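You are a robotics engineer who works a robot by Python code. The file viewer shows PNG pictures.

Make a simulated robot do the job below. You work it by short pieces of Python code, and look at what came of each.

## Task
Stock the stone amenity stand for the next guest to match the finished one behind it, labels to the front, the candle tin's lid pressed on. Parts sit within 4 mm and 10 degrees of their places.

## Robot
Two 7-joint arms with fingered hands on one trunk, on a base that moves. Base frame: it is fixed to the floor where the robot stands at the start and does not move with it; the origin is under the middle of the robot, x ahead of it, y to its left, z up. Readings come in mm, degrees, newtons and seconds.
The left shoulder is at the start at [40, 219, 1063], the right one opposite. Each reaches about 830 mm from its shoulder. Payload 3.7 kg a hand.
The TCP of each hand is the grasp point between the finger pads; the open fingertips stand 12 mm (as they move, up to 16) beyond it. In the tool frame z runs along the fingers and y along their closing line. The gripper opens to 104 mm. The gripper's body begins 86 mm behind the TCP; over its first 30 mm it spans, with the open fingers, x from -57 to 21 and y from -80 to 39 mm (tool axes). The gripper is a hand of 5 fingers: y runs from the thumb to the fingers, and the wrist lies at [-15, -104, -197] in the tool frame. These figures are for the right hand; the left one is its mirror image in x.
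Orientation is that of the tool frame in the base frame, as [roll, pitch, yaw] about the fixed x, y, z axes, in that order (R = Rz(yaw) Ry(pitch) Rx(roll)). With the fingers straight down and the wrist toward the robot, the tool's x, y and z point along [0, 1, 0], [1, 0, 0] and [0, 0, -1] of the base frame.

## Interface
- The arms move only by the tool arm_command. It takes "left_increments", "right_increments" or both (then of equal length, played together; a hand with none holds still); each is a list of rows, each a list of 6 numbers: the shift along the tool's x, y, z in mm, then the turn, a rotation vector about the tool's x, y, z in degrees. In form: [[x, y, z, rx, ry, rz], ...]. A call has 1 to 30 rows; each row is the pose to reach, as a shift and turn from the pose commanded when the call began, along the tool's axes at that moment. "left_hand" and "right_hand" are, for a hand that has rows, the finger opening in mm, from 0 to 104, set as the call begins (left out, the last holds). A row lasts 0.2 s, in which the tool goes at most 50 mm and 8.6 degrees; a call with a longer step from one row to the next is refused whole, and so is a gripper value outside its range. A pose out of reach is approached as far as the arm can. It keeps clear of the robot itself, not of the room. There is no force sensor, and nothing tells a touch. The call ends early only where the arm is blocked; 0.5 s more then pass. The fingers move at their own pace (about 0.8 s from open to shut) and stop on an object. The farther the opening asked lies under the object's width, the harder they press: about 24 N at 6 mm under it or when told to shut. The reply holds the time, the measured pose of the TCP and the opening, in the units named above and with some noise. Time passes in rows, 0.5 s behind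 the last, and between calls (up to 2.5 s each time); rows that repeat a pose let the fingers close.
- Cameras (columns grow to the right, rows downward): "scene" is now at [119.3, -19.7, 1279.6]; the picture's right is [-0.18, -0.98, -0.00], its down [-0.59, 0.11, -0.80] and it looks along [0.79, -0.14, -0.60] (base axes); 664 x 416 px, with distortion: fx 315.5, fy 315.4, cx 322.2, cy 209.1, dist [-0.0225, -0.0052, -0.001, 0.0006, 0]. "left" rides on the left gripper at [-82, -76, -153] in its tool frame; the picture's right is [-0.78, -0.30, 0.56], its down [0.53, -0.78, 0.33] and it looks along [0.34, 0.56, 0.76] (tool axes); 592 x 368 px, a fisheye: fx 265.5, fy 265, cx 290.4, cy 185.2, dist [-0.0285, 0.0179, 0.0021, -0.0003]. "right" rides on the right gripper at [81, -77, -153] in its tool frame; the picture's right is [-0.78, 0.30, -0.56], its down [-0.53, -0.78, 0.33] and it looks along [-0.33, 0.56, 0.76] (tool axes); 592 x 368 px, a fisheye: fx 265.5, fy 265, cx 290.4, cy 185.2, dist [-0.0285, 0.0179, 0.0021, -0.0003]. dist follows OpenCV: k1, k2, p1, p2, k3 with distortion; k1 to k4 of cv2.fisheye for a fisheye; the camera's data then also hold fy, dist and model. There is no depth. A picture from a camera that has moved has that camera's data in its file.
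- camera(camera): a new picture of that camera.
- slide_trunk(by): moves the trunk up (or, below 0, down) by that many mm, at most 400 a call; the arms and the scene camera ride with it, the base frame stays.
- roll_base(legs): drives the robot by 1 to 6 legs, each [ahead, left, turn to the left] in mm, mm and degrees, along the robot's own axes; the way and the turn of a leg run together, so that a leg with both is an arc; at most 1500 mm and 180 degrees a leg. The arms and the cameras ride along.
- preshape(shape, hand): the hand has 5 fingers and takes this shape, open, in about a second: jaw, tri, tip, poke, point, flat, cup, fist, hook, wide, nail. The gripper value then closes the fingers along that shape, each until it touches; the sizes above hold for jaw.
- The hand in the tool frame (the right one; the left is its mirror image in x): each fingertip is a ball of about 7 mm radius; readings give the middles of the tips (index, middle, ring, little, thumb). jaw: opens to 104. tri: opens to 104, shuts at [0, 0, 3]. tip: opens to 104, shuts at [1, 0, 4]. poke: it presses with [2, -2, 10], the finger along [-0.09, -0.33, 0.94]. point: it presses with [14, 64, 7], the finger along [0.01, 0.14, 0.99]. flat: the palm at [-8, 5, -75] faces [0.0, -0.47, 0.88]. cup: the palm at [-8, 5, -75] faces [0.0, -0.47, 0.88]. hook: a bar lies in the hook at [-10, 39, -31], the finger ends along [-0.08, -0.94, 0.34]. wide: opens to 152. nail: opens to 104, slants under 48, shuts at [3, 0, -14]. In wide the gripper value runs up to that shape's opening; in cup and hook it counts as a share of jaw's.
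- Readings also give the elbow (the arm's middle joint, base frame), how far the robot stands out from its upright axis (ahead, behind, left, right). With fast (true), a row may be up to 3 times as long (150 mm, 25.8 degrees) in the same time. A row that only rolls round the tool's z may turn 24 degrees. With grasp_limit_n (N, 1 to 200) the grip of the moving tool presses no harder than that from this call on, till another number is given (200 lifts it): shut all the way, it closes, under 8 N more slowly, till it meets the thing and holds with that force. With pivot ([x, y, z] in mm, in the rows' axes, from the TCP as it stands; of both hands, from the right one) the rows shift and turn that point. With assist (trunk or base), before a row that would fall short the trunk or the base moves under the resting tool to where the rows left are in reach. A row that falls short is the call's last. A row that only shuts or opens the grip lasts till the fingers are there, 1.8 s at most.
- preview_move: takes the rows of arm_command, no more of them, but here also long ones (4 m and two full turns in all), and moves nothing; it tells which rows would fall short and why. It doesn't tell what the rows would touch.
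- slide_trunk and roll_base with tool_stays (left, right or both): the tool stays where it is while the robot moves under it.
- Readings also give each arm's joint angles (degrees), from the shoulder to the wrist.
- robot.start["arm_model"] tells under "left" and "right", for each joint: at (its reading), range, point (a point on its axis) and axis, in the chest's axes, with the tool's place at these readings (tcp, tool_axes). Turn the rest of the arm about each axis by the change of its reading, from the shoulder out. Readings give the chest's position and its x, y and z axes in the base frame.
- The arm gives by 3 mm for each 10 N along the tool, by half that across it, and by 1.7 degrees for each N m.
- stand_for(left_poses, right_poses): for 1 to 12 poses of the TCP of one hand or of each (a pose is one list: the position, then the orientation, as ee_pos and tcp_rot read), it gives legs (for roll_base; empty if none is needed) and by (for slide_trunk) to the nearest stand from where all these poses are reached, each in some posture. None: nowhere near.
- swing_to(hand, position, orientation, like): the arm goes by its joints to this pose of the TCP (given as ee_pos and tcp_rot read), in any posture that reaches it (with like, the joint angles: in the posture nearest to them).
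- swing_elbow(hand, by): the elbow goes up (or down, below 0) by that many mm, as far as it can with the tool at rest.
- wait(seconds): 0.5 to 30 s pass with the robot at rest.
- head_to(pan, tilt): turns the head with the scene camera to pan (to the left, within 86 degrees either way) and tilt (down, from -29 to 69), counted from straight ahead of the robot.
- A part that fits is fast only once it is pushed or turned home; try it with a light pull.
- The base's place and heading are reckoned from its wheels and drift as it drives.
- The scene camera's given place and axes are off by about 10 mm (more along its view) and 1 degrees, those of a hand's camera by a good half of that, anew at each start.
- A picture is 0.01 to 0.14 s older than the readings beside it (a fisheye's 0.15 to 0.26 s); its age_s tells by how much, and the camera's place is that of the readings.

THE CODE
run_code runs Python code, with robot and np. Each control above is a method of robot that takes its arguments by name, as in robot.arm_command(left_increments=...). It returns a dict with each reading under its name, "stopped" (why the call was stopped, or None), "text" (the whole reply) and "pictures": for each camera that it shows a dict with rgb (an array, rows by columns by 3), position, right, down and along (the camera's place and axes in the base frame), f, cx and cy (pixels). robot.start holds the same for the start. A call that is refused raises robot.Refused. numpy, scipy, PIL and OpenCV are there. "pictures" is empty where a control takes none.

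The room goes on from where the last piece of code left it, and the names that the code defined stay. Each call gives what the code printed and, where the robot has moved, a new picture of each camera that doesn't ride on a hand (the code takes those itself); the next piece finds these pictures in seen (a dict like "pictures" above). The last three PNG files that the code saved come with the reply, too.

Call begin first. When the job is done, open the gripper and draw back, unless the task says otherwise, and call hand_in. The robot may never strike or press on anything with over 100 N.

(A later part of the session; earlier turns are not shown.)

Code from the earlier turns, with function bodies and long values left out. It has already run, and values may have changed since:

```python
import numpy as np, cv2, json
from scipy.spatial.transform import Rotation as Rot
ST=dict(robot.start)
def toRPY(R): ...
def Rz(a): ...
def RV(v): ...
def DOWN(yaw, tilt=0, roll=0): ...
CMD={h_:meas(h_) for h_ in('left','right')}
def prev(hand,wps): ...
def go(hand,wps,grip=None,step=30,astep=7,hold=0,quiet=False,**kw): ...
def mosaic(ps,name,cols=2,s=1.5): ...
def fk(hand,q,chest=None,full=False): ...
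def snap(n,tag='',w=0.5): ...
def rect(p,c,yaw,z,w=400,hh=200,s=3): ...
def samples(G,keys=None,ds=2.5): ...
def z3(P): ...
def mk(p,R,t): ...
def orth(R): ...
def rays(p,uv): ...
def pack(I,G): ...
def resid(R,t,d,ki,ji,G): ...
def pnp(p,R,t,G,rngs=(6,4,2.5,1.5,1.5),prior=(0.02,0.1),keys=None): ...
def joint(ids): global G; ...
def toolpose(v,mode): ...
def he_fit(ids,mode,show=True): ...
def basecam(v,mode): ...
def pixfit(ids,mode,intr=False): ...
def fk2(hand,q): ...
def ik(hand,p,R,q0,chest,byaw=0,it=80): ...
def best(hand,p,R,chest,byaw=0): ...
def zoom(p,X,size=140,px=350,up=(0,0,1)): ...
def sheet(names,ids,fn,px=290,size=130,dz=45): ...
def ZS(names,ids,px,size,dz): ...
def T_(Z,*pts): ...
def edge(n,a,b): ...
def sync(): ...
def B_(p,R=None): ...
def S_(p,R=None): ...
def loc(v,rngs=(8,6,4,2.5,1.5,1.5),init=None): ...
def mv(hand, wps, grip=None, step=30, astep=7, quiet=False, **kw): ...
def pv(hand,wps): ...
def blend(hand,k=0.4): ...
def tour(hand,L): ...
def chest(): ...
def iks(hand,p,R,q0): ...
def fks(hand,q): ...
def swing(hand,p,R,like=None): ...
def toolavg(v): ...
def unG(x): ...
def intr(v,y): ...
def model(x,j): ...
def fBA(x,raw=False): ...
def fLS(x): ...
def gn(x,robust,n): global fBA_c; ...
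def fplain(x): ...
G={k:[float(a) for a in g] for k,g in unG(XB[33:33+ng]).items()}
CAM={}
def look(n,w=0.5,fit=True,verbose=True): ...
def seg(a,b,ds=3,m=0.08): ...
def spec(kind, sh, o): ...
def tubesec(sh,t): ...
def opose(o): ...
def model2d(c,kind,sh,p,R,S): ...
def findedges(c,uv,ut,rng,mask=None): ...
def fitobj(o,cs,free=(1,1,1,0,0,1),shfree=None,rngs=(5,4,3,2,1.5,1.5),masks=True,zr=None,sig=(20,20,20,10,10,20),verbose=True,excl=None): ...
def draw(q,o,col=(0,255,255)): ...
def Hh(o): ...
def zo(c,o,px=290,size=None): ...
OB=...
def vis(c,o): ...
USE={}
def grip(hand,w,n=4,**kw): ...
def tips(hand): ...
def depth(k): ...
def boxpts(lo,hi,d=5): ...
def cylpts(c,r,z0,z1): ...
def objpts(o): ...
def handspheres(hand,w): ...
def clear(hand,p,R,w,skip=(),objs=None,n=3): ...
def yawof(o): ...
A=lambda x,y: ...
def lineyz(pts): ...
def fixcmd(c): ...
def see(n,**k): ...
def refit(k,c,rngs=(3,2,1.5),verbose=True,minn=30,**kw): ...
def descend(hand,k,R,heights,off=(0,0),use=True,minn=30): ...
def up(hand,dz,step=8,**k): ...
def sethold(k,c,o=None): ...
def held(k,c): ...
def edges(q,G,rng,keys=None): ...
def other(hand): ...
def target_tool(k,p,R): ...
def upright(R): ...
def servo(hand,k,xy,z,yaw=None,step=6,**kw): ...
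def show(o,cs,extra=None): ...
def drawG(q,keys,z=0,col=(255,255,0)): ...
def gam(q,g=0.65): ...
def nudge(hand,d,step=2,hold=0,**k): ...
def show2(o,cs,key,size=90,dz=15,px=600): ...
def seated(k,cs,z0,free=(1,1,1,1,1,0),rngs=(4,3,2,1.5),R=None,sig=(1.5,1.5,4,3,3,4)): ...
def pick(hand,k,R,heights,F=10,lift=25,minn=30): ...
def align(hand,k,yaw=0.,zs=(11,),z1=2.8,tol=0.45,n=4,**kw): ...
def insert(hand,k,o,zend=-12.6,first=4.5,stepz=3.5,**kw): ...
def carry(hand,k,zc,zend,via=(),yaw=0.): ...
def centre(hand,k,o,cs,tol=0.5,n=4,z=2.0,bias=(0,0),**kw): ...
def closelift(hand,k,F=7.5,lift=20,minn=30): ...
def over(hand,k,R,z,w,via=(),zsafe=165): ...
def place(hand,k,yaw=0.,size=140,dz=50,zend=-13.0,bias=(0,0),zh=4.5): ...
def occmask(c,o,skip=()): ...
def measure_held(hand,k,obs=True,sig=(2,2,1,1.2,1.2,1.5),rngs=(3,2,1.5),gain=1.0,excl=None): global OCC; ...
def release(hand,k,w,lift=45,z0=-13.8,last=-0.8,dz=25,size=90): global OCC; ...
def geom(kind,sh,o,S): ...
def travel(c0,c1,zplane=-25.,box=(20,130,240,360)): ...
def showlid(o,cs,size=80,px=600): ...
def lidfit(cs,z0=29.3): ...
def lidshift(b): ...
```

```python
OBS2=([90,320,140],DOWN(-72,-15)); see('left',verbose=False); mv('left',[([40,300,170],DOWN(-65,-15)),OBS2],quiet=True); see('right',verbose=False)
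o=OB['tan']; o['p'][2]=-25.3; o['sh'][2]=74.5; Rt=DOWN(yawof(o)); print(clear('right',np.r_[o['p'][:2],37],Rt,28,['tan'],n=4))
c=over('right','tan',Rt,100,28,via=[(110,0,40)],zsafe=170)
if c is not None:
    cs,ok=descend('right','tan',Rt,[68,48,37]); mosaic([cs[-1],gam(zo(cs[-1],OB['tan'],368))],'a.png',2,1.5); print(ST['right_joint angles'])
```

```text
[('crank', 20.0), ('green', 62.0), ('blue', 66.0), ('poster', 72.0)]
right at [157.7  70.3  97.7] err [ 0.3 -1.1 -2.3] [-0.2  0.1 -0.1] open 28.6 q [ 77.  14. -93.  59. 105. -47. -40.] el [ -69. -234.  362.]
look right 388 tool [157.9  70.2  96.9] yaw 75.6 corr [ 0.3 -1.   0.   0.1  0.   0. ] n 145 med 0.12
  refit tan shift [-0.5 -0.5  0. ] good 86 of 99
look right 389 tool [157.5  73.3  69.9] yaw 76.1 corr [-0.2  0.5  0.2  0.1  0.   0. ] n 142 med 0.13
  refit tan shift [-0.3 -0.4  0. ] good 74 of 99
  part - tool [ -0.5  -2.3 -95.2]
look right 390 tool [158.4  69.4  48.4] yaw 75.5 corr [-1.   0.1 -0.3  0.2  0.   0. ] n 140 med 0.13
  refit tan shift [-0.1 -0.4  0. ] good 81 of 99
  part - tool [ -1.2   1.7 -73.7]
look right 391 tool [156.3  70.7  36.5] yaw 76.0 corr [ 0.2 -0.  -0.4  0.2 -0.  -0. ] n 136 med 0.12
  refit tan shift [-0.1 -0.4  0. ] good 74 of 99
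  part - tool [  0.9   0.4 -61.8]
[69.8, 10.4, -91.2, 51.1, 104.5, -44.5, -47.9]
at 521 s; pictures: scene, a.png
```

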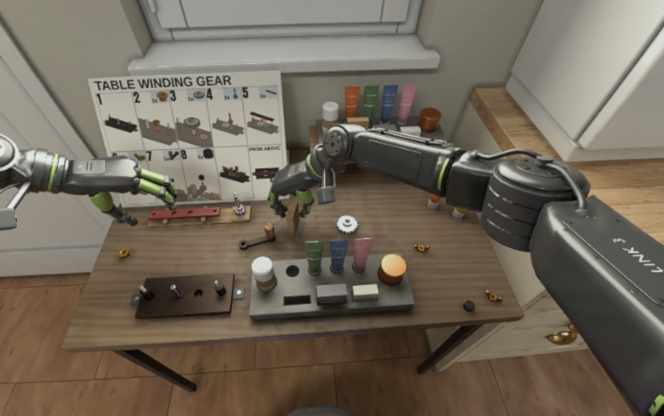

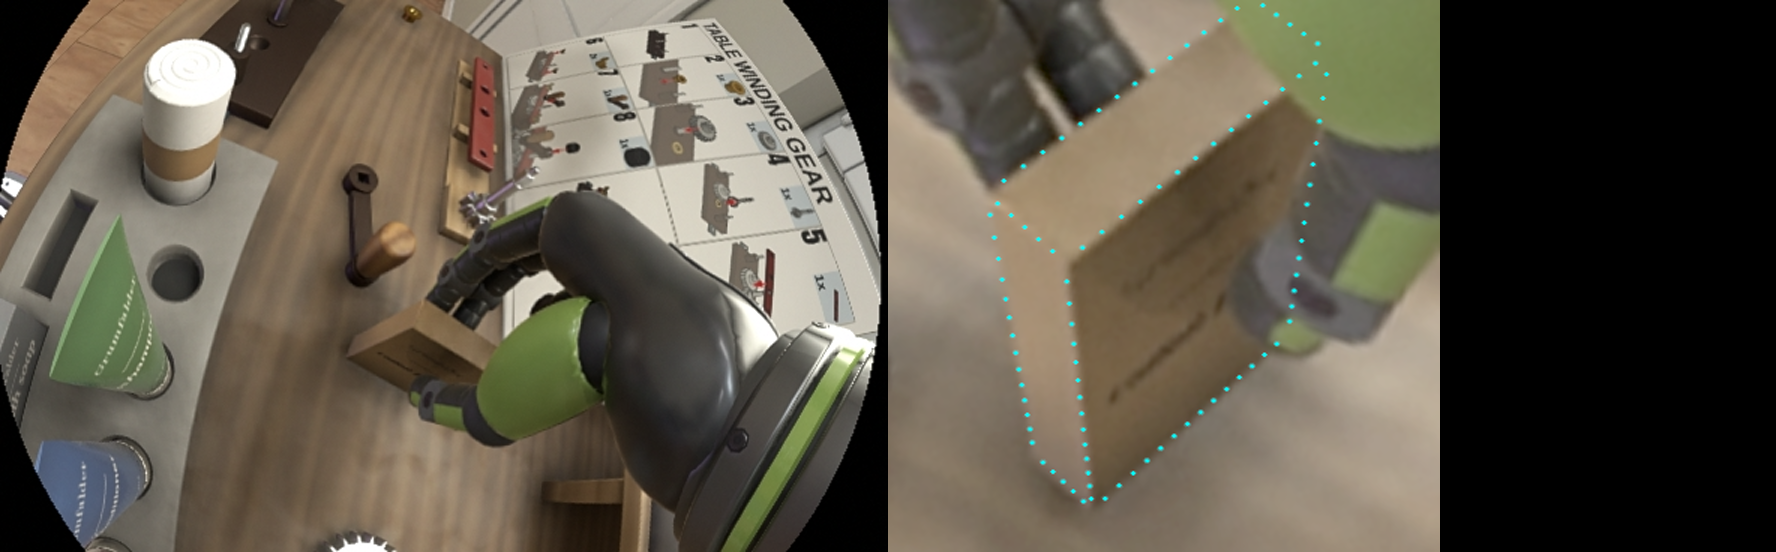

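```python
nudge('right',[0.7,0.2,0]); closelift('right','tan',F=10,lift=22)
```

```text
refit tan shift [-0.4 -0.5  0. ] good 75 of 99
closed 10.7 [[8.2, 12.2, 3.2], [-8.6, 10.8, 3.9], [-0.2, -13.5, 3.4]]
  tan bottom [156.1  69.3 -25.3] rpy [ 0.6  1.5 72.3] | vs hold [-1.  -1.5  0. ] sd [0.3 0.1 0.3 0.1 0.2 0.3] tool [157.6  71.5  36.8] open 10.4
  tan bottom [154.6  69.8  -2.7] rpy [ 1.4  1.6 72.7] | vs hold [-0.7 -0.   0.1] sd [0.3 0.1 0.4 0.1 0.2 0.3] tool [156.8  72.   59.4] open 10.3
at 527 s; pictures: scene, a.png
```

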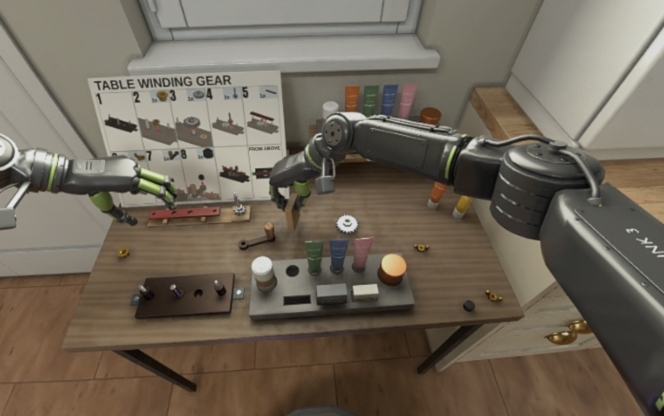

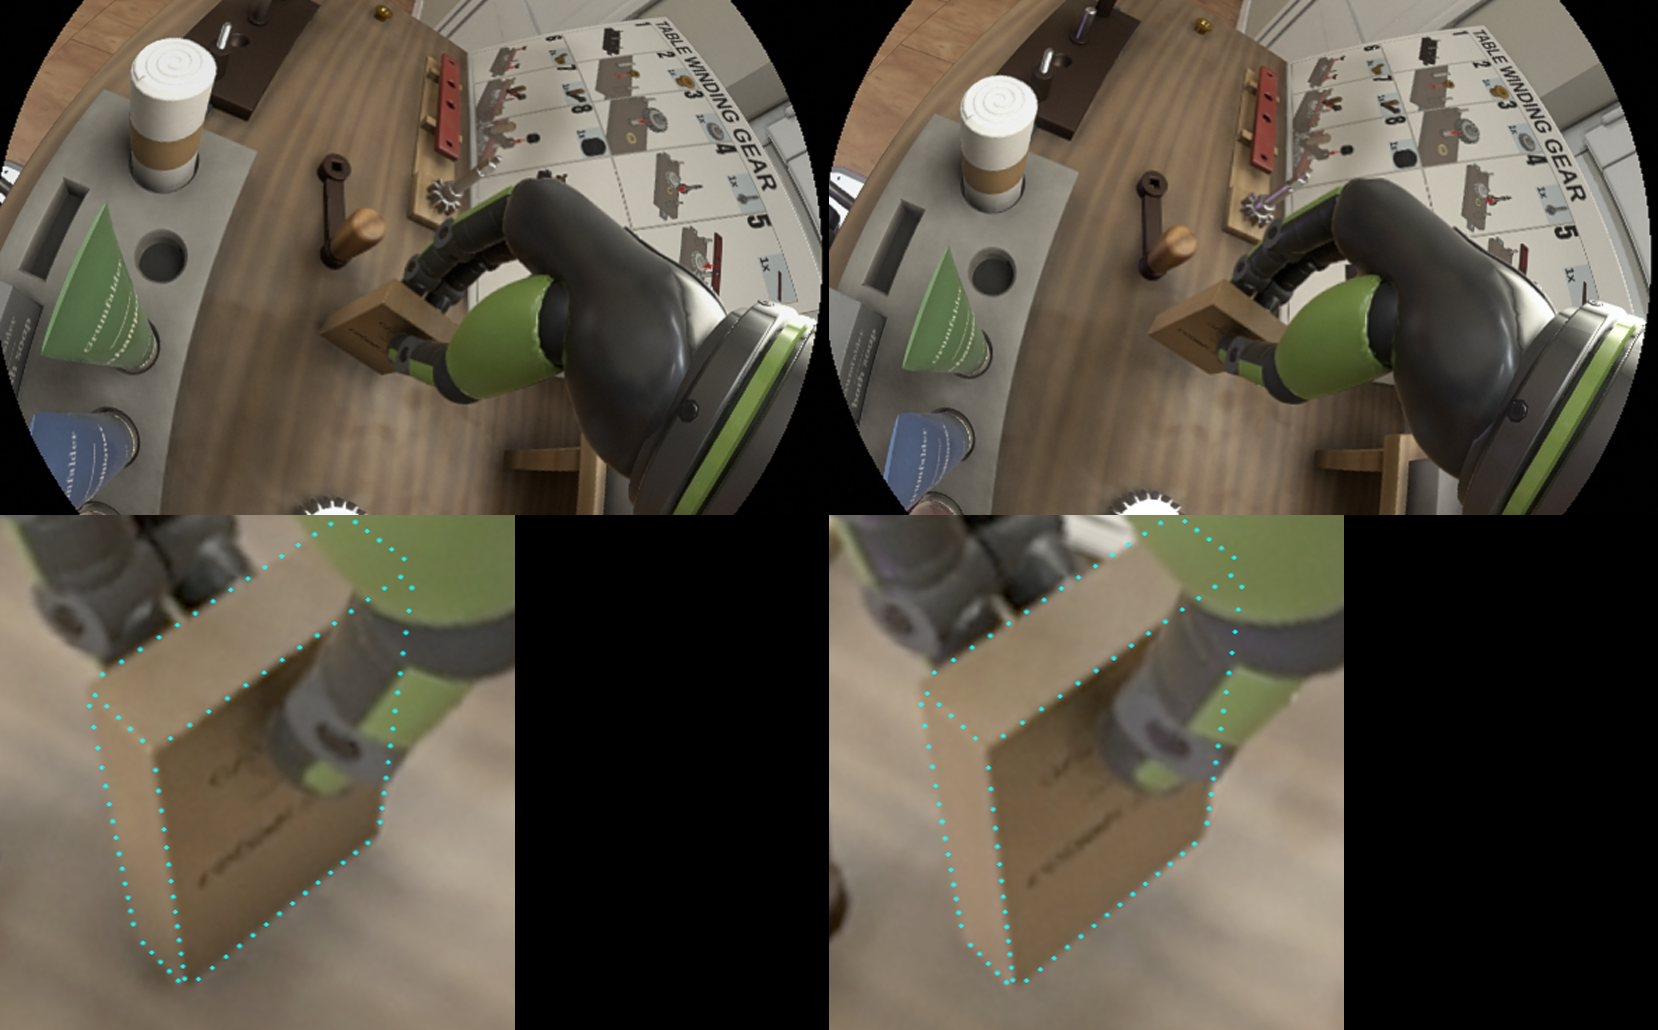

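```python
print(clear('right',*target_tool('tan',[G['s1'][0],G['s1'][1],-14],np.eye(3)),26,['tan'],n=4))
if carry('right','tan',125,45,via=[(90,68,35)]):
    o,cs=measure_held('right','tan',rngs=(5,4,3,2,1.5),sig=(3,3,1,2,2,3)); o,cs=servo('right','tan',G['s1'],25,0.,gain=1); show(o,cs)
```

```text
[('green', 15.0), ('roll', 21.0), ('grey', 27.0), ('blue', 28.0)]
right at [-31.8  67.6 106.2] err [ 0.4 -0.5 -0.9] [-0.   0.2 -0.1] open 10.0 q [  87.   10. -113.  118.   40.  -88.  115.] el [ -56. -211.  404.]
  tan bottom [-31.7  65.8  43.4] rpy [-1.2 -1.1  0.2] | vs hold [ 1.6 -2.4 -1.2] sd [0.1 0.2 0.2 0.2 0.1 0.3] tool [-32.1  68.3 106.8] open 10.0
  tan bottom [-33.4  68.8  25.6] rpy [0.3 0.6 1. ] | vs hold [-0.6  0.4 -0. ] sd [0.1 0.2 0.2 0.2 0.1 0.3] tool [-32.1  69.6  89. ] open 9.9
at 534 s; pictures: scene, a.png
```

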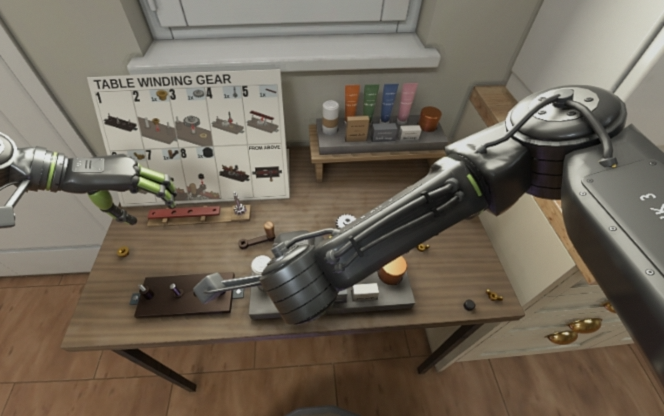

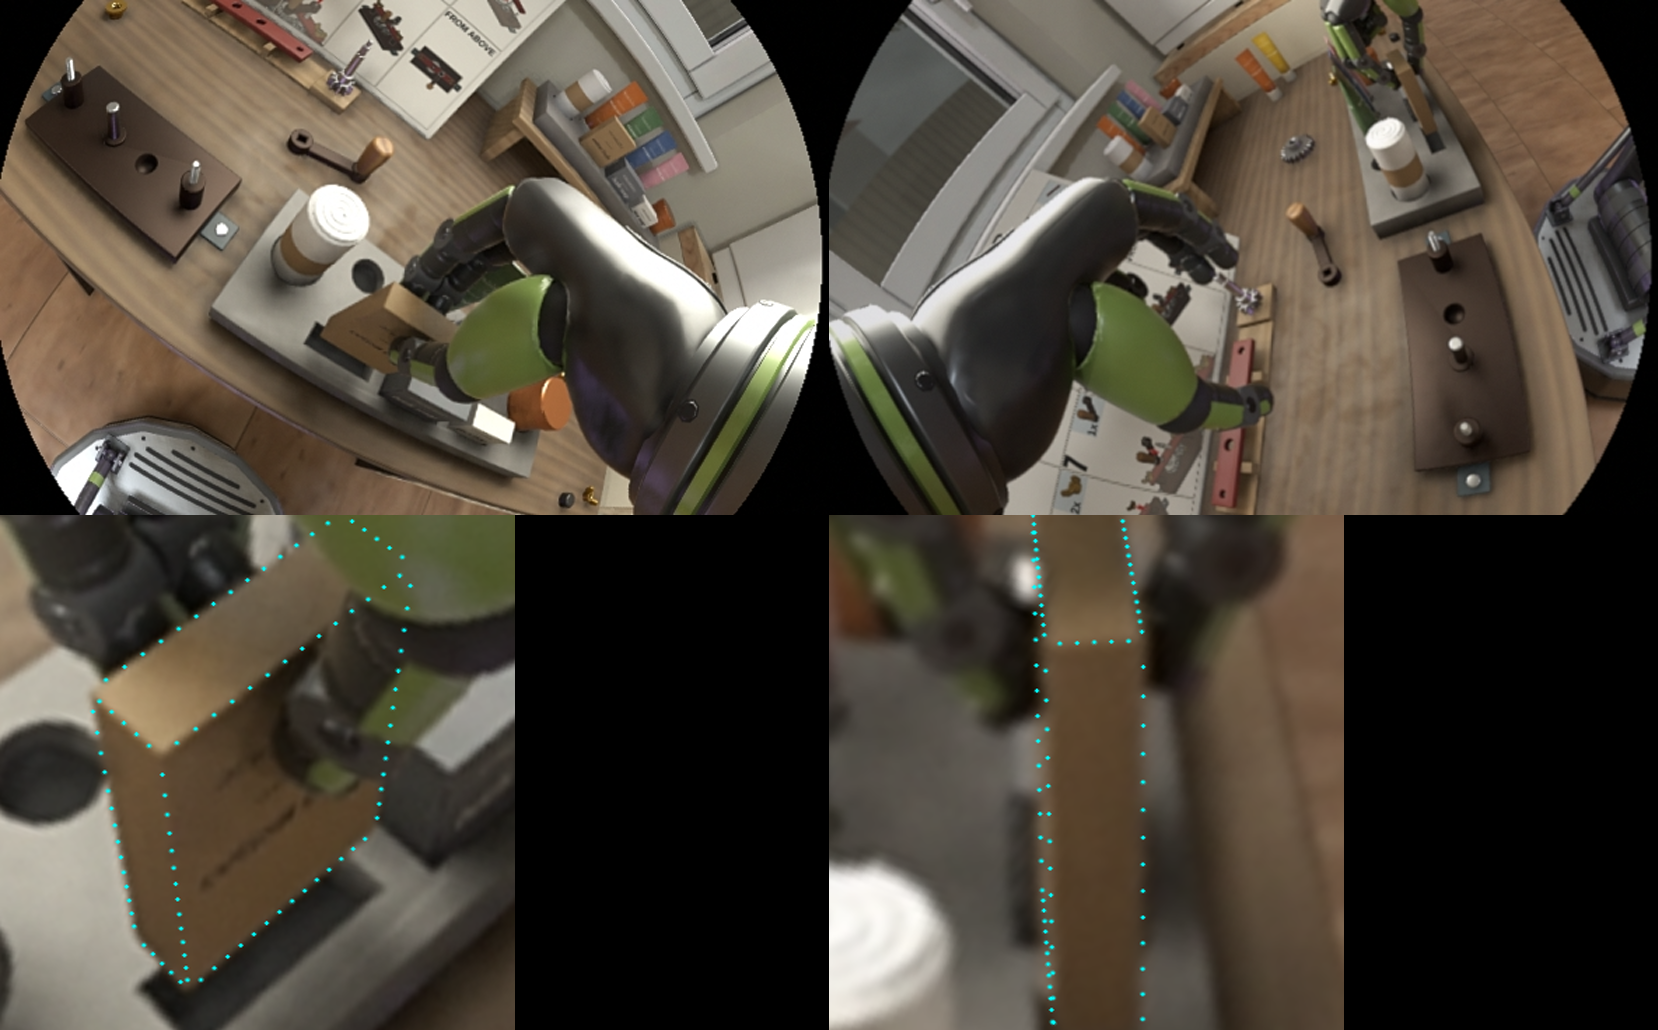

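```python
o,cs=place('right','tan',size=120,dz=30,zend=-13.2,zh=4.0)
```

```text
tan bottom [-33.4  68.9  25.7] rpy [0.3 0.6 1.1] | vs hold [0. 0. 0.] sd [0.1 0.2 0.2 0.2 0.1 0.3] tool [-32.1  69.7  89.1] open 9.9
  tan bottom [-34.1  68.4  13.1] rpy [ 0.3  0.7 -0.7] | vs hold [-0.8  0.6  0.2] sd [0.1 0.2 0.2 0.2 0.1 0.3] tool [-32.7  68.8  76.2] open 10.8
  tan bottom [-34.2  68.2   5.7] rpy [ 0.2  0.2 -0.1] | vs hold [-0.3  0.2  0.6] sd [0.1 0.2 0.2 0.2 0.1 0.2] tool [-33.   68.4  68.3] open 10.8
  tan bottom [-32.9  68.3   5.3] rpy [ 0.3  0.3 -0.3] | vs hold [ 0.  -0.  -0.1] sd [0.1 0.2 0.2 0.2 0.1 0.2] tool [-31.7  68.5  68. ] open 10.8
lateral error [0.3 0.2]
  tan bottom [-32.1  67.5  -2.8] rpy [-0.2 -0.4 -0.8] | vs hold [ 0.6 -0.6 -0.1] sd [0.3 0.2 0.2 0.2 0.2 0.3] tool [-32.   68.5  60.1] open 10.6
  tan bottom [-33.2  68.2  -6.4] rpy [-0.   0.2  0.3] | vs hold [-0.7 -0.1  0.1] sd [0.4 0.3 0.2 0.3 0.3 0.3] tool [-32.1  69.1  56.3] open 10.6
  tan bottom [-33.8  68.2 -10. ] rpy [0.1 0.2 0.2] | vs hold [-0.4  0.1  0.1] sd [0.4 0.3 0.2 0.2 0.3 0.3] tool [-32.5  68.9  52.7] open 10.6
  tan bottom [-33.7  68.4 -13.5] rpy [-0.3  0.1 -0.4] | vs hold [-0.2 -0.1  0.1] sd [0.4 0.3 0.2 0.2 0.3 0.3] tool [-32.5  69.3  49.1] open 10.6
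at 545 s; pictures: scene, a.png
```

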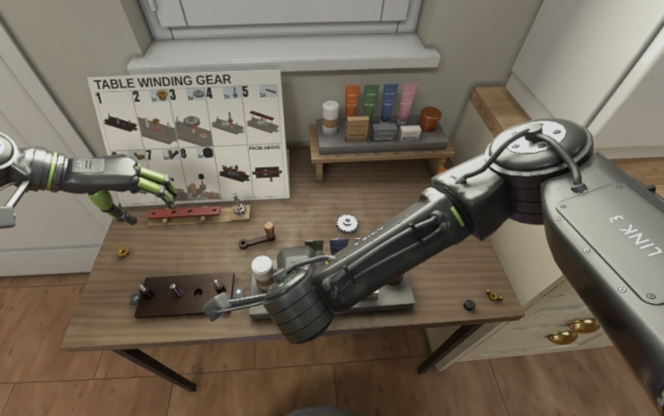

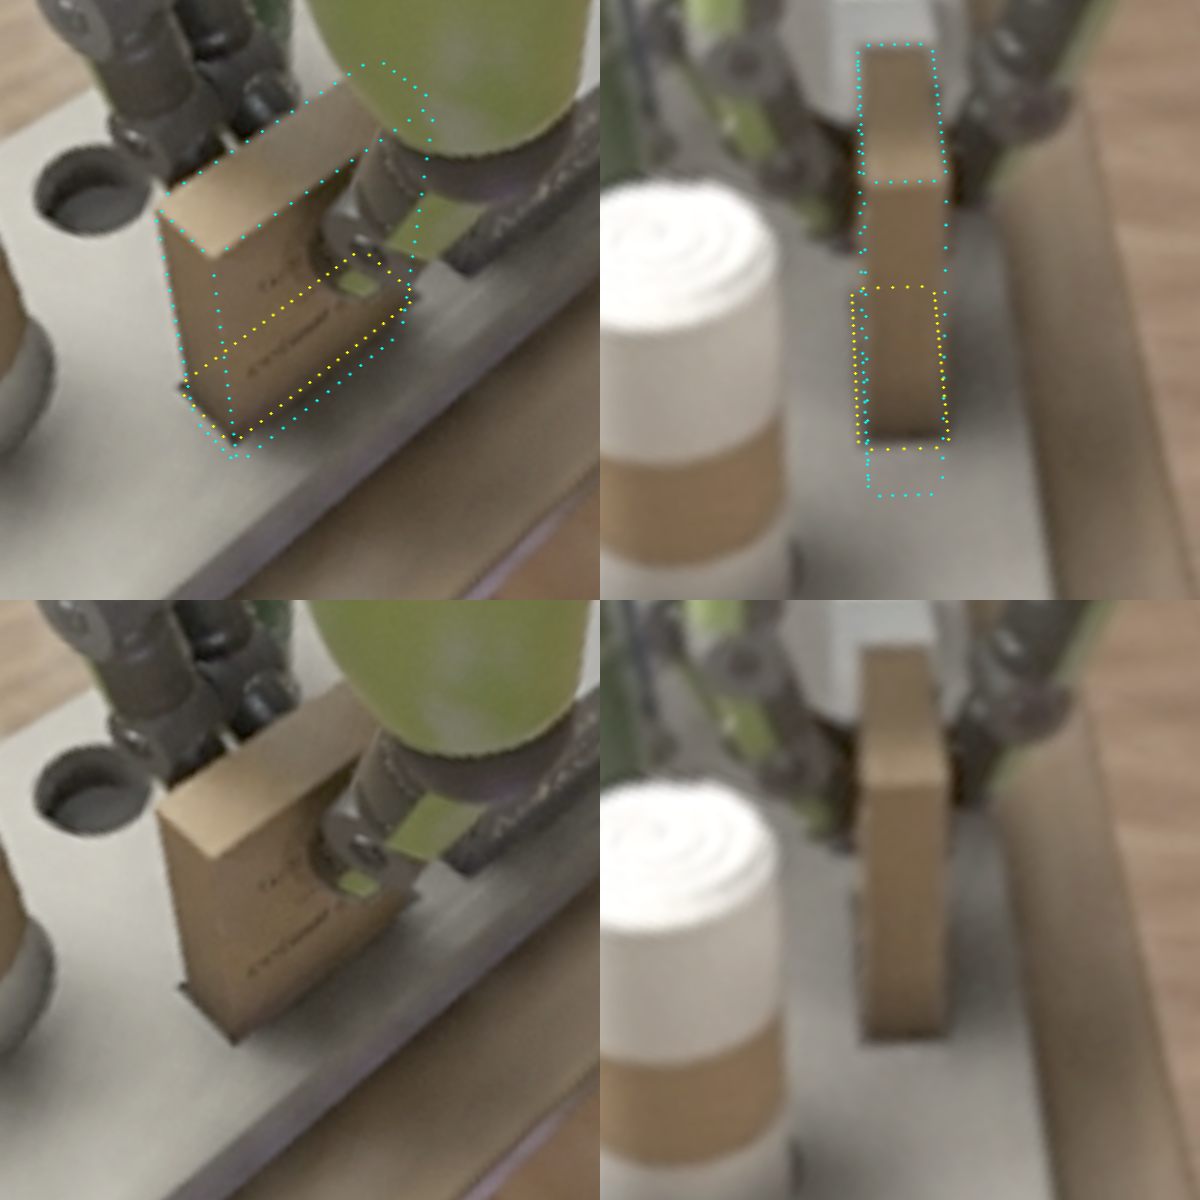

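```python
release('right','tan',26,dz=30,size=120,last=-0.5,lift=50)
```

```text
open 26.3
look right 415 tool [-31.3  68.3  99.6] yaw 2.5 corr [-0.3  0.1  0.3  0.  -0.   0.1] n 99 med 0.09
look left 416 tool [ 91.6 319.9 141.7] yaw -72.0 corr [-0.  -1.4  0.1  0.  -0.  -0. ] n 75 med 0.05
tan p [-32.   67.8 -13.8] rpy [-0.5 -0.6 -0.4] sh [ 7.3 24.6 74.5] n 130 med 0.11 sd [0.5 0.4 0.3 0.3 0.4 0.4]
off centre [ 1.2 -0.3]
at 549 s; pictures: scene, a.png
```

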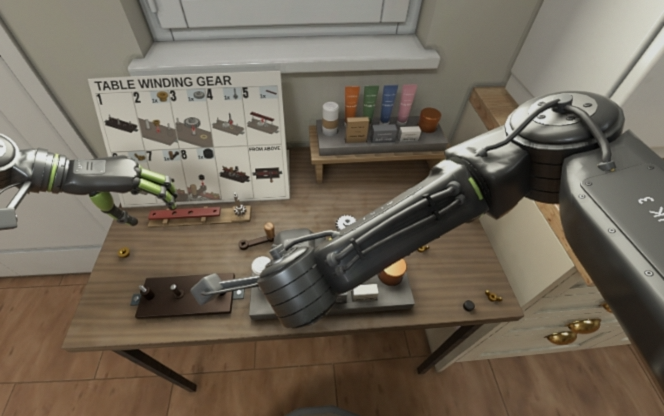

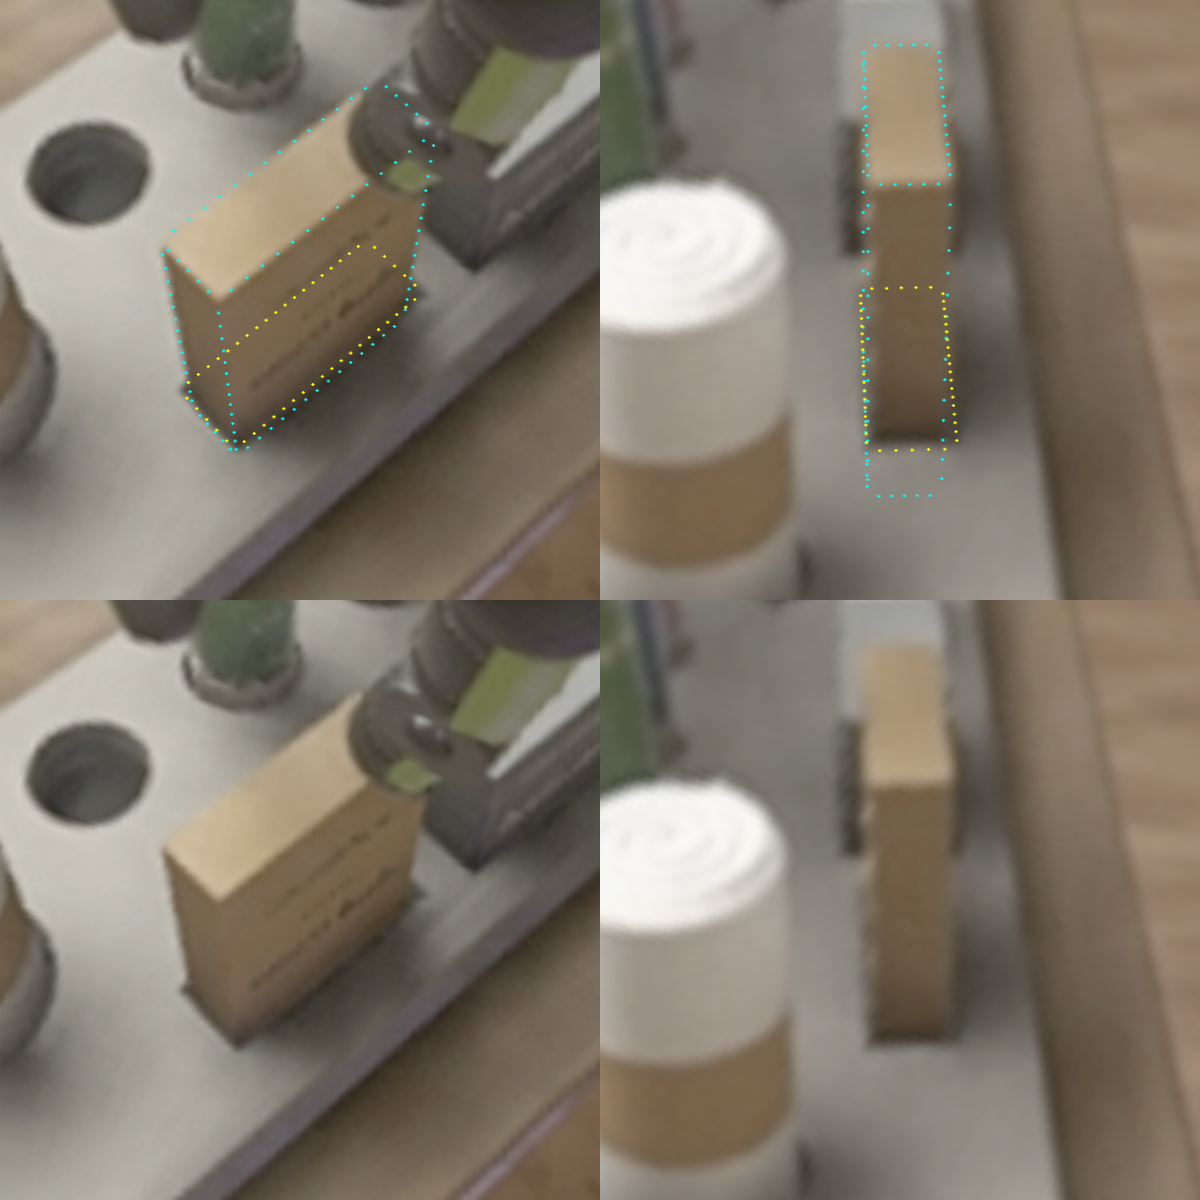

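```python
see('right',verbose=False); o=OB['orange']; Ro=DOWN(yawof(o)); print(clear('right',np.r_[o['p'][:2],76],Ro,26,['orange'],n=4))
c=over('right','orange',Ro,140,26,via=[(100,-100,-20)],zsafe=175)
if c is not None:
    OV=[CAM[i] for i in(162,165,167,210,212,213,244,245,246,250)]
    for c_ in OV: c_.pop('mask',None)
    OB['orange']=o=fitobj(o,USE['orange']+[c]+OV,(1,1,0,0,0,1),rngs=(2,1.5)); Ro=DOWN(yawof(o))
    cs,ok=descend('right','orange',Ro,[112,92,76]); mosaic([cs[-1],gam(zo(cs[-1],OB['orange'],368))],'a.png',2,1.5); print(ST['right_joint angles'])
```

```text
[('yellow', 21.0), ('shelf', 59.0), ('refstand', 66.0), ('counter', 82.0)]
right at [ 205.4 -275.4  141. ] err [1.6 2.1 1. ] [-0.2  0.1  0.2] open 26.3 q [ 84.  38. -97.  75.  50. -81.  98.] el [-113. -356.  402.]
look right 418 tool [ 204.6 -275.5  141. ] yaw -53.6 corr [0. 0. 0. 0. 0. 0.] n 0 med -1.00
  refit orange shift [ 1.1 -0.4  0. ] good 69 of 74
orange p [ 204.4 -277.9  -24.7] rpy [  0.    0.  -52.1] sh [ 12.5 119.   17.9  11.4   2.2  16. ] n 1233 med 0.19 sd [0.  0.  0.3]
look right 419 tool [ 203.5 -278.8  109.8] yaw -52.5 corr [0. 0. 0. 0. 0. 0.] n 0 med -1.00
  refit orange shift [0.5 1.4 0. ] good 66 of 74
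  part - tool [   1.4    2.3 -134.5]
look right 420 tool [ 204.4 -278.2   91.9] yaw -52.0 corr [0. 0. 0. 0. 0. 0.] n 0 med -1.00
  refit orange shift [0.  0.9 0. ] good 67 of 74
  part - tool [   0.1    1.1 -116.6]
look right 421 tool [ 204.3 -276.2   76. ] yaw -52.0 corr [0. 0. 0. 0. 0. 0.] n 0 med -1.00
  refit orange shift [-0.8  1.3  0. ] good 67 of 74
  part - tool [  -0.7   -0.4 -100.7]
[76.9, 36.5, -97.3, 70.1, 45.9, -74.3, 99.0]
at 560 s; pictures: scene, a.png
```

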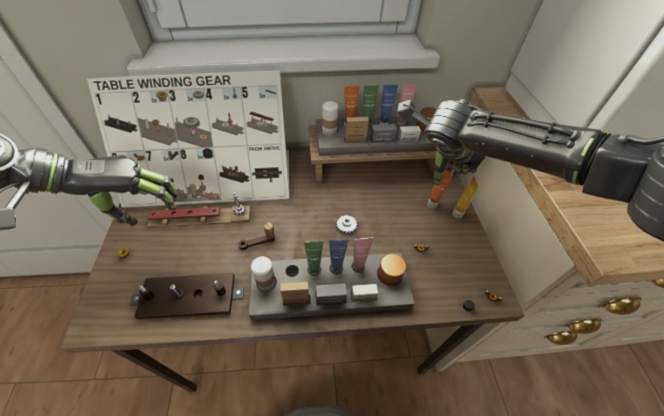

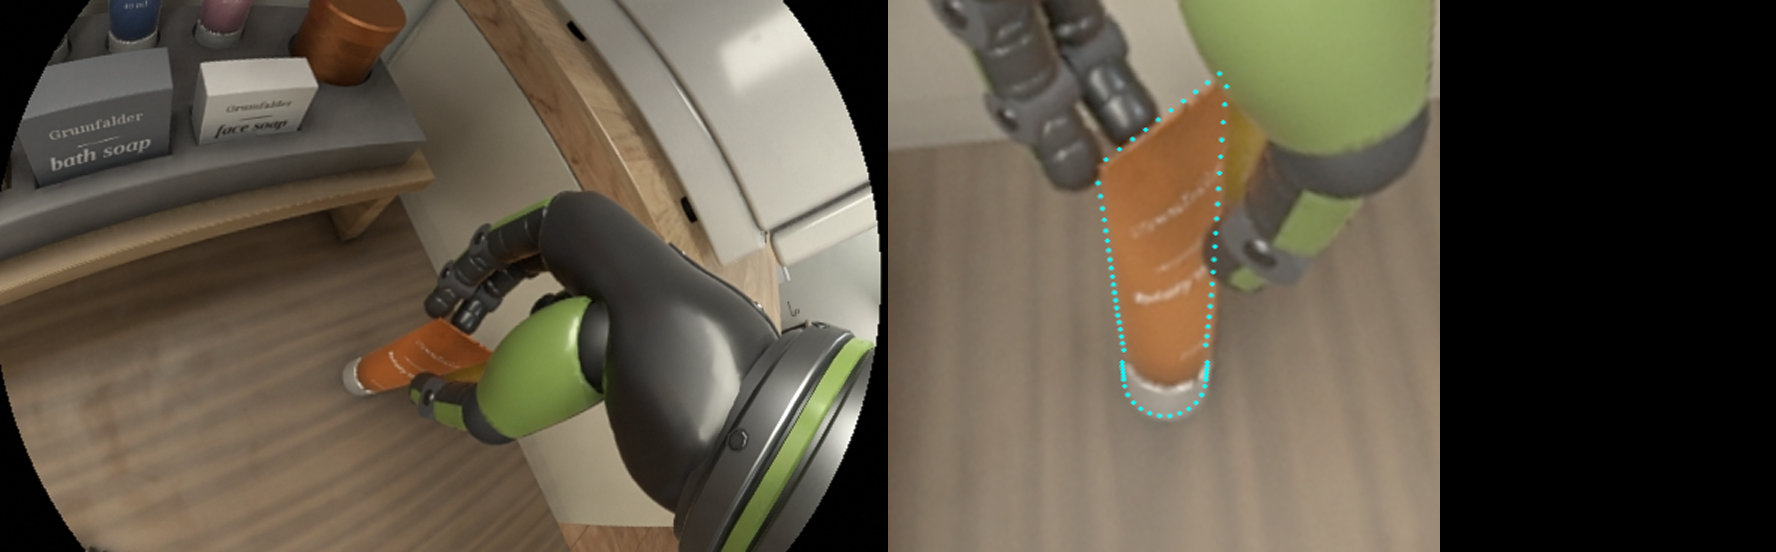

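```python
nudge('right',[-0.6,-0.3,0]); closelift('right','orange')
```

```text
refit orange shift [-0.4  0.4  0. ] good 66 of 74
closed 2.0 [[8.9, 7.2, 3.9], [-8.5, 7.5, 3.8], [-0.1, -12.0, 2.6]]
  orange bottom [ 204.5 -278.3  -24.4] rpy [  0.1  -0.7 -50.2] | vs hold [ 0.5 -1.   0. ] sd [0.3 0.4 0.3 0.2 0.2 0.9] tool [ 203.6 -278.2   77. ] open 2.0
  orange bottom [ 201.5 -274.8   -5.4] rpy [  0.    1.2 -51.8] | vs hold [-2.9  3.3 -0. ] sd [0.1 0.2 0.4 0.2 0.1 0.9] tool [ 203.4 -277.9   96. ] open 2.0
at 566 s; pictures: scene, a.png
```

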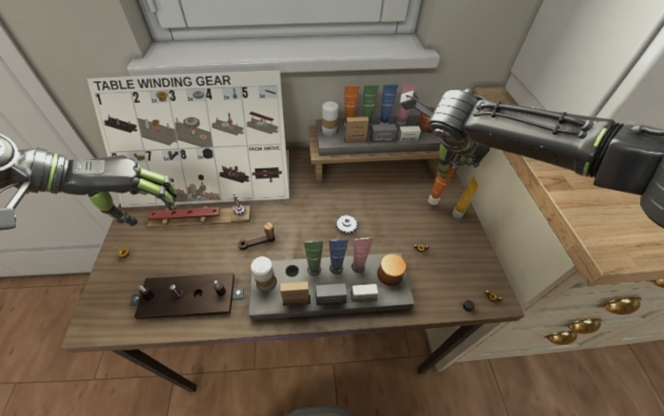

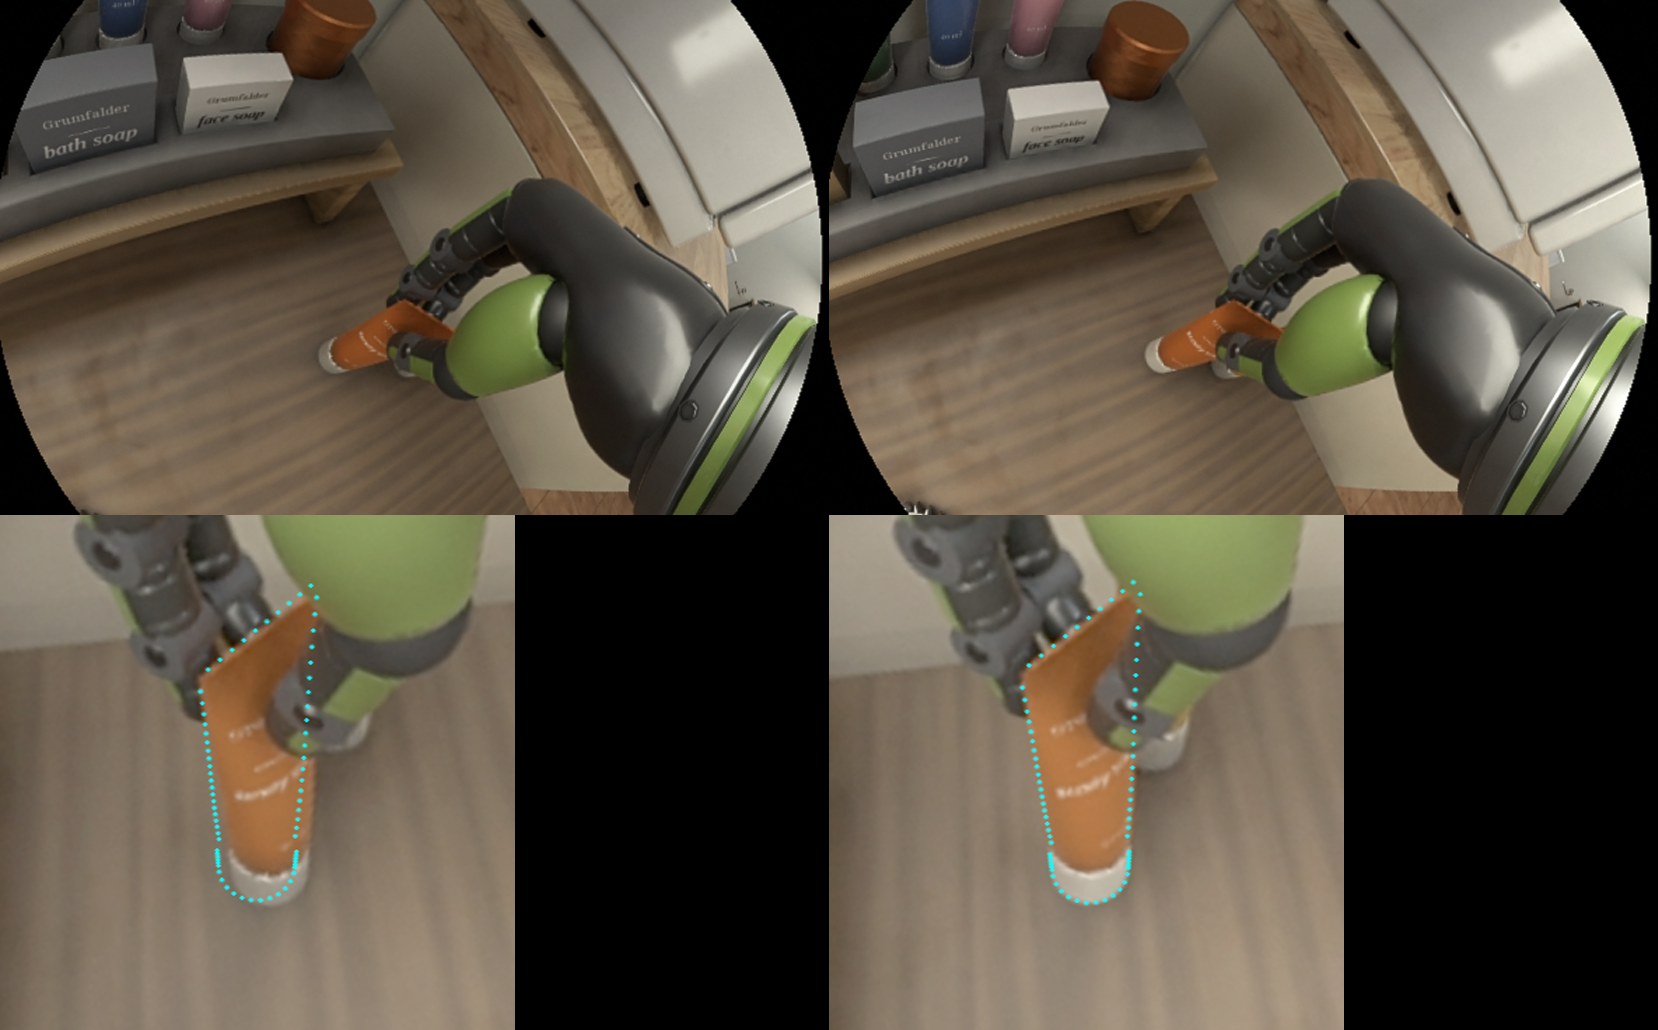

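```python
import inspect
a=see('right'); b=see('left'); s=snap('scene')
print(S_(*CMD['right'])); print(S_(*CMD['left']))
for P,Rr in [([150,300,170],DOWN(-85,-12)),([140,310,160],DOWN(-80,-15)),([120,310,160],DOWN(-80,-12))]:
    print(P,pv('left',[(np.array(P,float),Rr)]),clear('left',np.array(P,float),Rr,63))
g=G['t1']; pt,Rt=target_tool('orange',[g[0],g[1],25],Rz(0)); print(pt,toRPY(Rt),clear('right',pt,Rt,26,skip=('orange',),n=5))
pt,Rt=target_tool('orange',[g[0],g[1],-13],Rz(0)); print(pt,toRPY(Rt),clear('right',pt,Rt,26,skip=('orange',),n=5))
from PIL import Image
Image.fromarray(a['rgb']).save('a.png'); Image.fromarray(b['rgb']).save('b.png'); Image.fromarray(s['rgb']).resize((1328,832)).save('s.png')
```

```text
look right 425 tool [ 203.4 -277.8   95.8] yaw -52.0 corr [0. 0. 0. 0. 0. 0.] n 0 med -1.00
look left 426 tool [ 91.6 319.6 141.9] yaw -72.0 corr [ 0.7 -1.8  0.5  0.  -0.  -0. ] n 79 med 0.07
(array([ 203.4, -277.8,   95.8]), array([[ 0.8,  0.6,  0. ],
       [ 0.6, -0.8, -0. ],
       [-0. ,  0. , -1. ]]))
(array([ 91.6, 319.6, 141.9]), array([[ 1. ,  0.3,  0.1],
       [ 0.3, -0.9, -0.2],
       [ 0. ,  0.3, -1. ]]))
[150, 300, 170] True [('shaft', 125.0), ('poster', 153.0), ('redbar', 156.0)]
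[140, 310, 160] True [('shaft', 126.0), ('plate', 139.0), ('redbar', 148.0)]
[120, 310, 160] True [('plate', 130.0), ('shaft', 132.0), ('redbar', 158.0)]
[ 31.9  75.6 126.4] [178.6   0.2  89.8] [('green', 25.0), ('roll', 55.0), ('blue', 64.0), ('tan', 65.0), ('pink', 98.0)]
[31.9 75.6 88.4] [178.6   0.2  89.8] [('green', 22.0), ('roll', 29.0), ('blue', 37.0), ('tan', 37.0), ('grey', 69.0)]
at 567 s; pictures: scene, a.png, b.png, s.png
```

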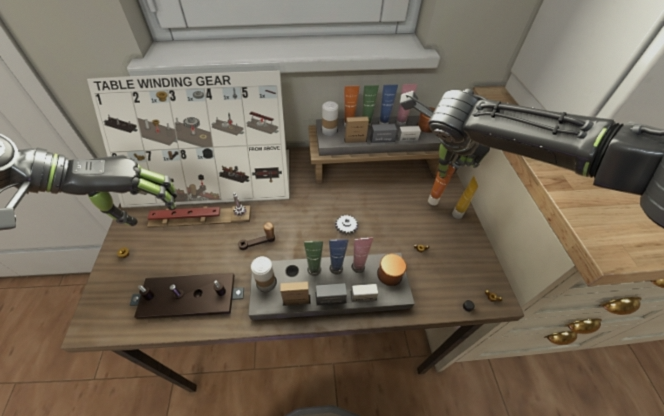

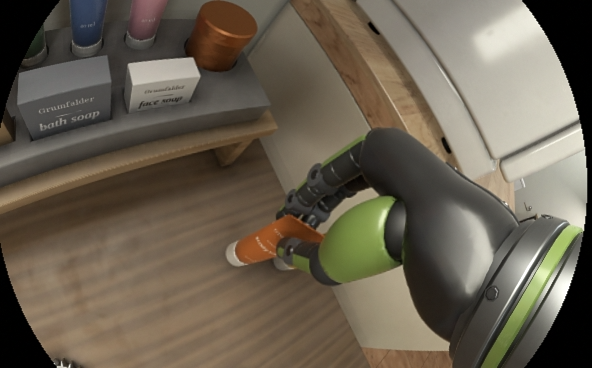

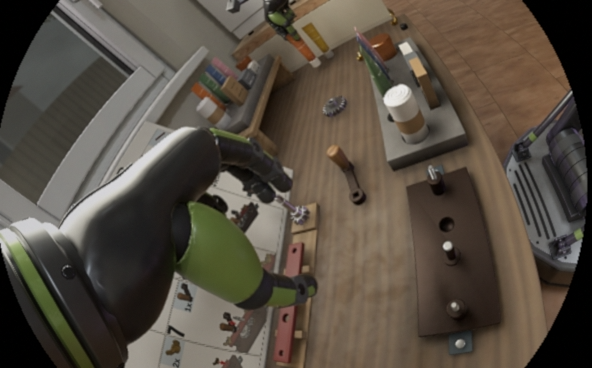

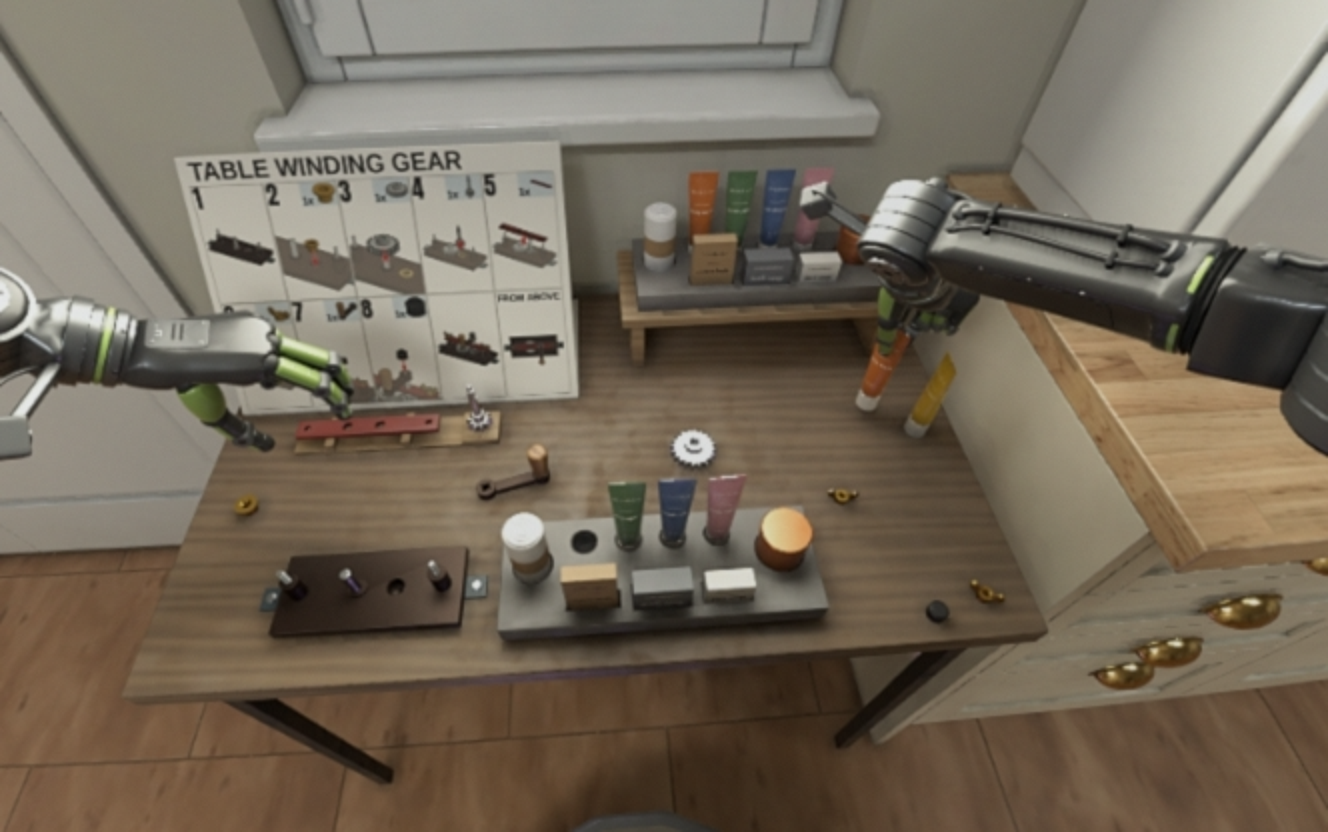

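```python
mv('left',[(np.array([140,305,160.]),DOWN(-85,-14))]); b=see('left')
g=G['t1']; p,R=S_(*CMD['right'])
pt,Rt=target_tool('orange',[g[0],g[1],55],Rz(0))
W=[(p,R),(np.r_[p[:2],pt[2]],R)]+[target_tool('orange',[v[0],v[1],55],Rz(v[2])) for v in [(160,-170,-30),(110,-20,0),(90,76,0)]]+[(pt,Rt)]
from scipy.spatial.transform import Slerp
for (p0,R0),(p1,R1) in zip(W[:-1],W[1:]):
    sl=Slerp([0,1],Rot.from_matrix([R0,R1]))
    for t in (0.33,0.66,1):
        pp=p0+(p1-p0)*t; print(pp.round(0),clear('right',pp,sl(t).as_matrix(),10,skip=('orange',)))
print(pv('right',W[1:]))
mosaic([b,drawG(gam(zoom(b,[30,76,10],200,368)),['t1'])],'a.png',2,1.5)
```

```text
left at [139.5 306.  161.4] err [-0.5  1.   1.4] [-0.1 -0.  -0.2] open 63.4 q [ 67.  45. -64.  56. 122. -79. -84.] el [-155.  473.  345.]
look left 428 tool [140.7 303.4 160. ] yaw -85.1 corr [ 0.1 -0.8 -0.   0.1  0.  -0.1] n 93 med 0.06
[ 203. -278.  116.] [('yellow', 40.0), ('refstand', 80.0), ('shelf', 82.0)]
[ 203. -278.  136.] [('yellow', 50.0), ('refstand', 90.0), ('counter', 91.0)]
[ 203. -278.  156.] [('yellow', 65.0), ('refboxes', 100.0), ('refstand', 101.0)]
[ 189. -243.  156.] [('yellow', 88.0), ('refboxes', 103.0), ('refstand', 112.0)]
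[ 176. -207.  156.] [('refboxes', 115.0), ('yellow', 117.0), ('refstand', 123.0)]
[ 161. -171.  156.] [('refboxes', 127.0), ('refstand', 135.0), ('shelf', 140.0)]
[ 145. -121.  156.] [('pink', 111.0), ('blue', 131.0), ('refboxes', 142.0)]
[128. -72. 156.] [('pink', 91.0), ('blue', 97.0), ('green', 121.0)]
[112. -20. 156.] [('blue', 76.0), ('pink', 81.0), ('green', 83.0)]
[105.  11. 156.] [('green', 71.0), ('blue', 71.0), ('pink', 91.0)]
[ 98.  43. 156.] [('green', 65.0), ('blue', 77.0), ('pink', 109.0)]
[ 92.  76. 156.] [('green', 66.0), ('blue', 94.0), ('roll', 101.0)]
[ 72.  76. 156.] [('green', 54.0), ('blue', 86.0), ('roll', 92.0)]
[ 52.  76. 156.] [('green', 47.0), ('blue', 80.0), ('roll', 86.0)]
[ 32.  76. 156.] [('green', 44.0), ('blue', 75.0), ('roll', 83.0)]
True
at 569 s; pictures: scene, a.png
```

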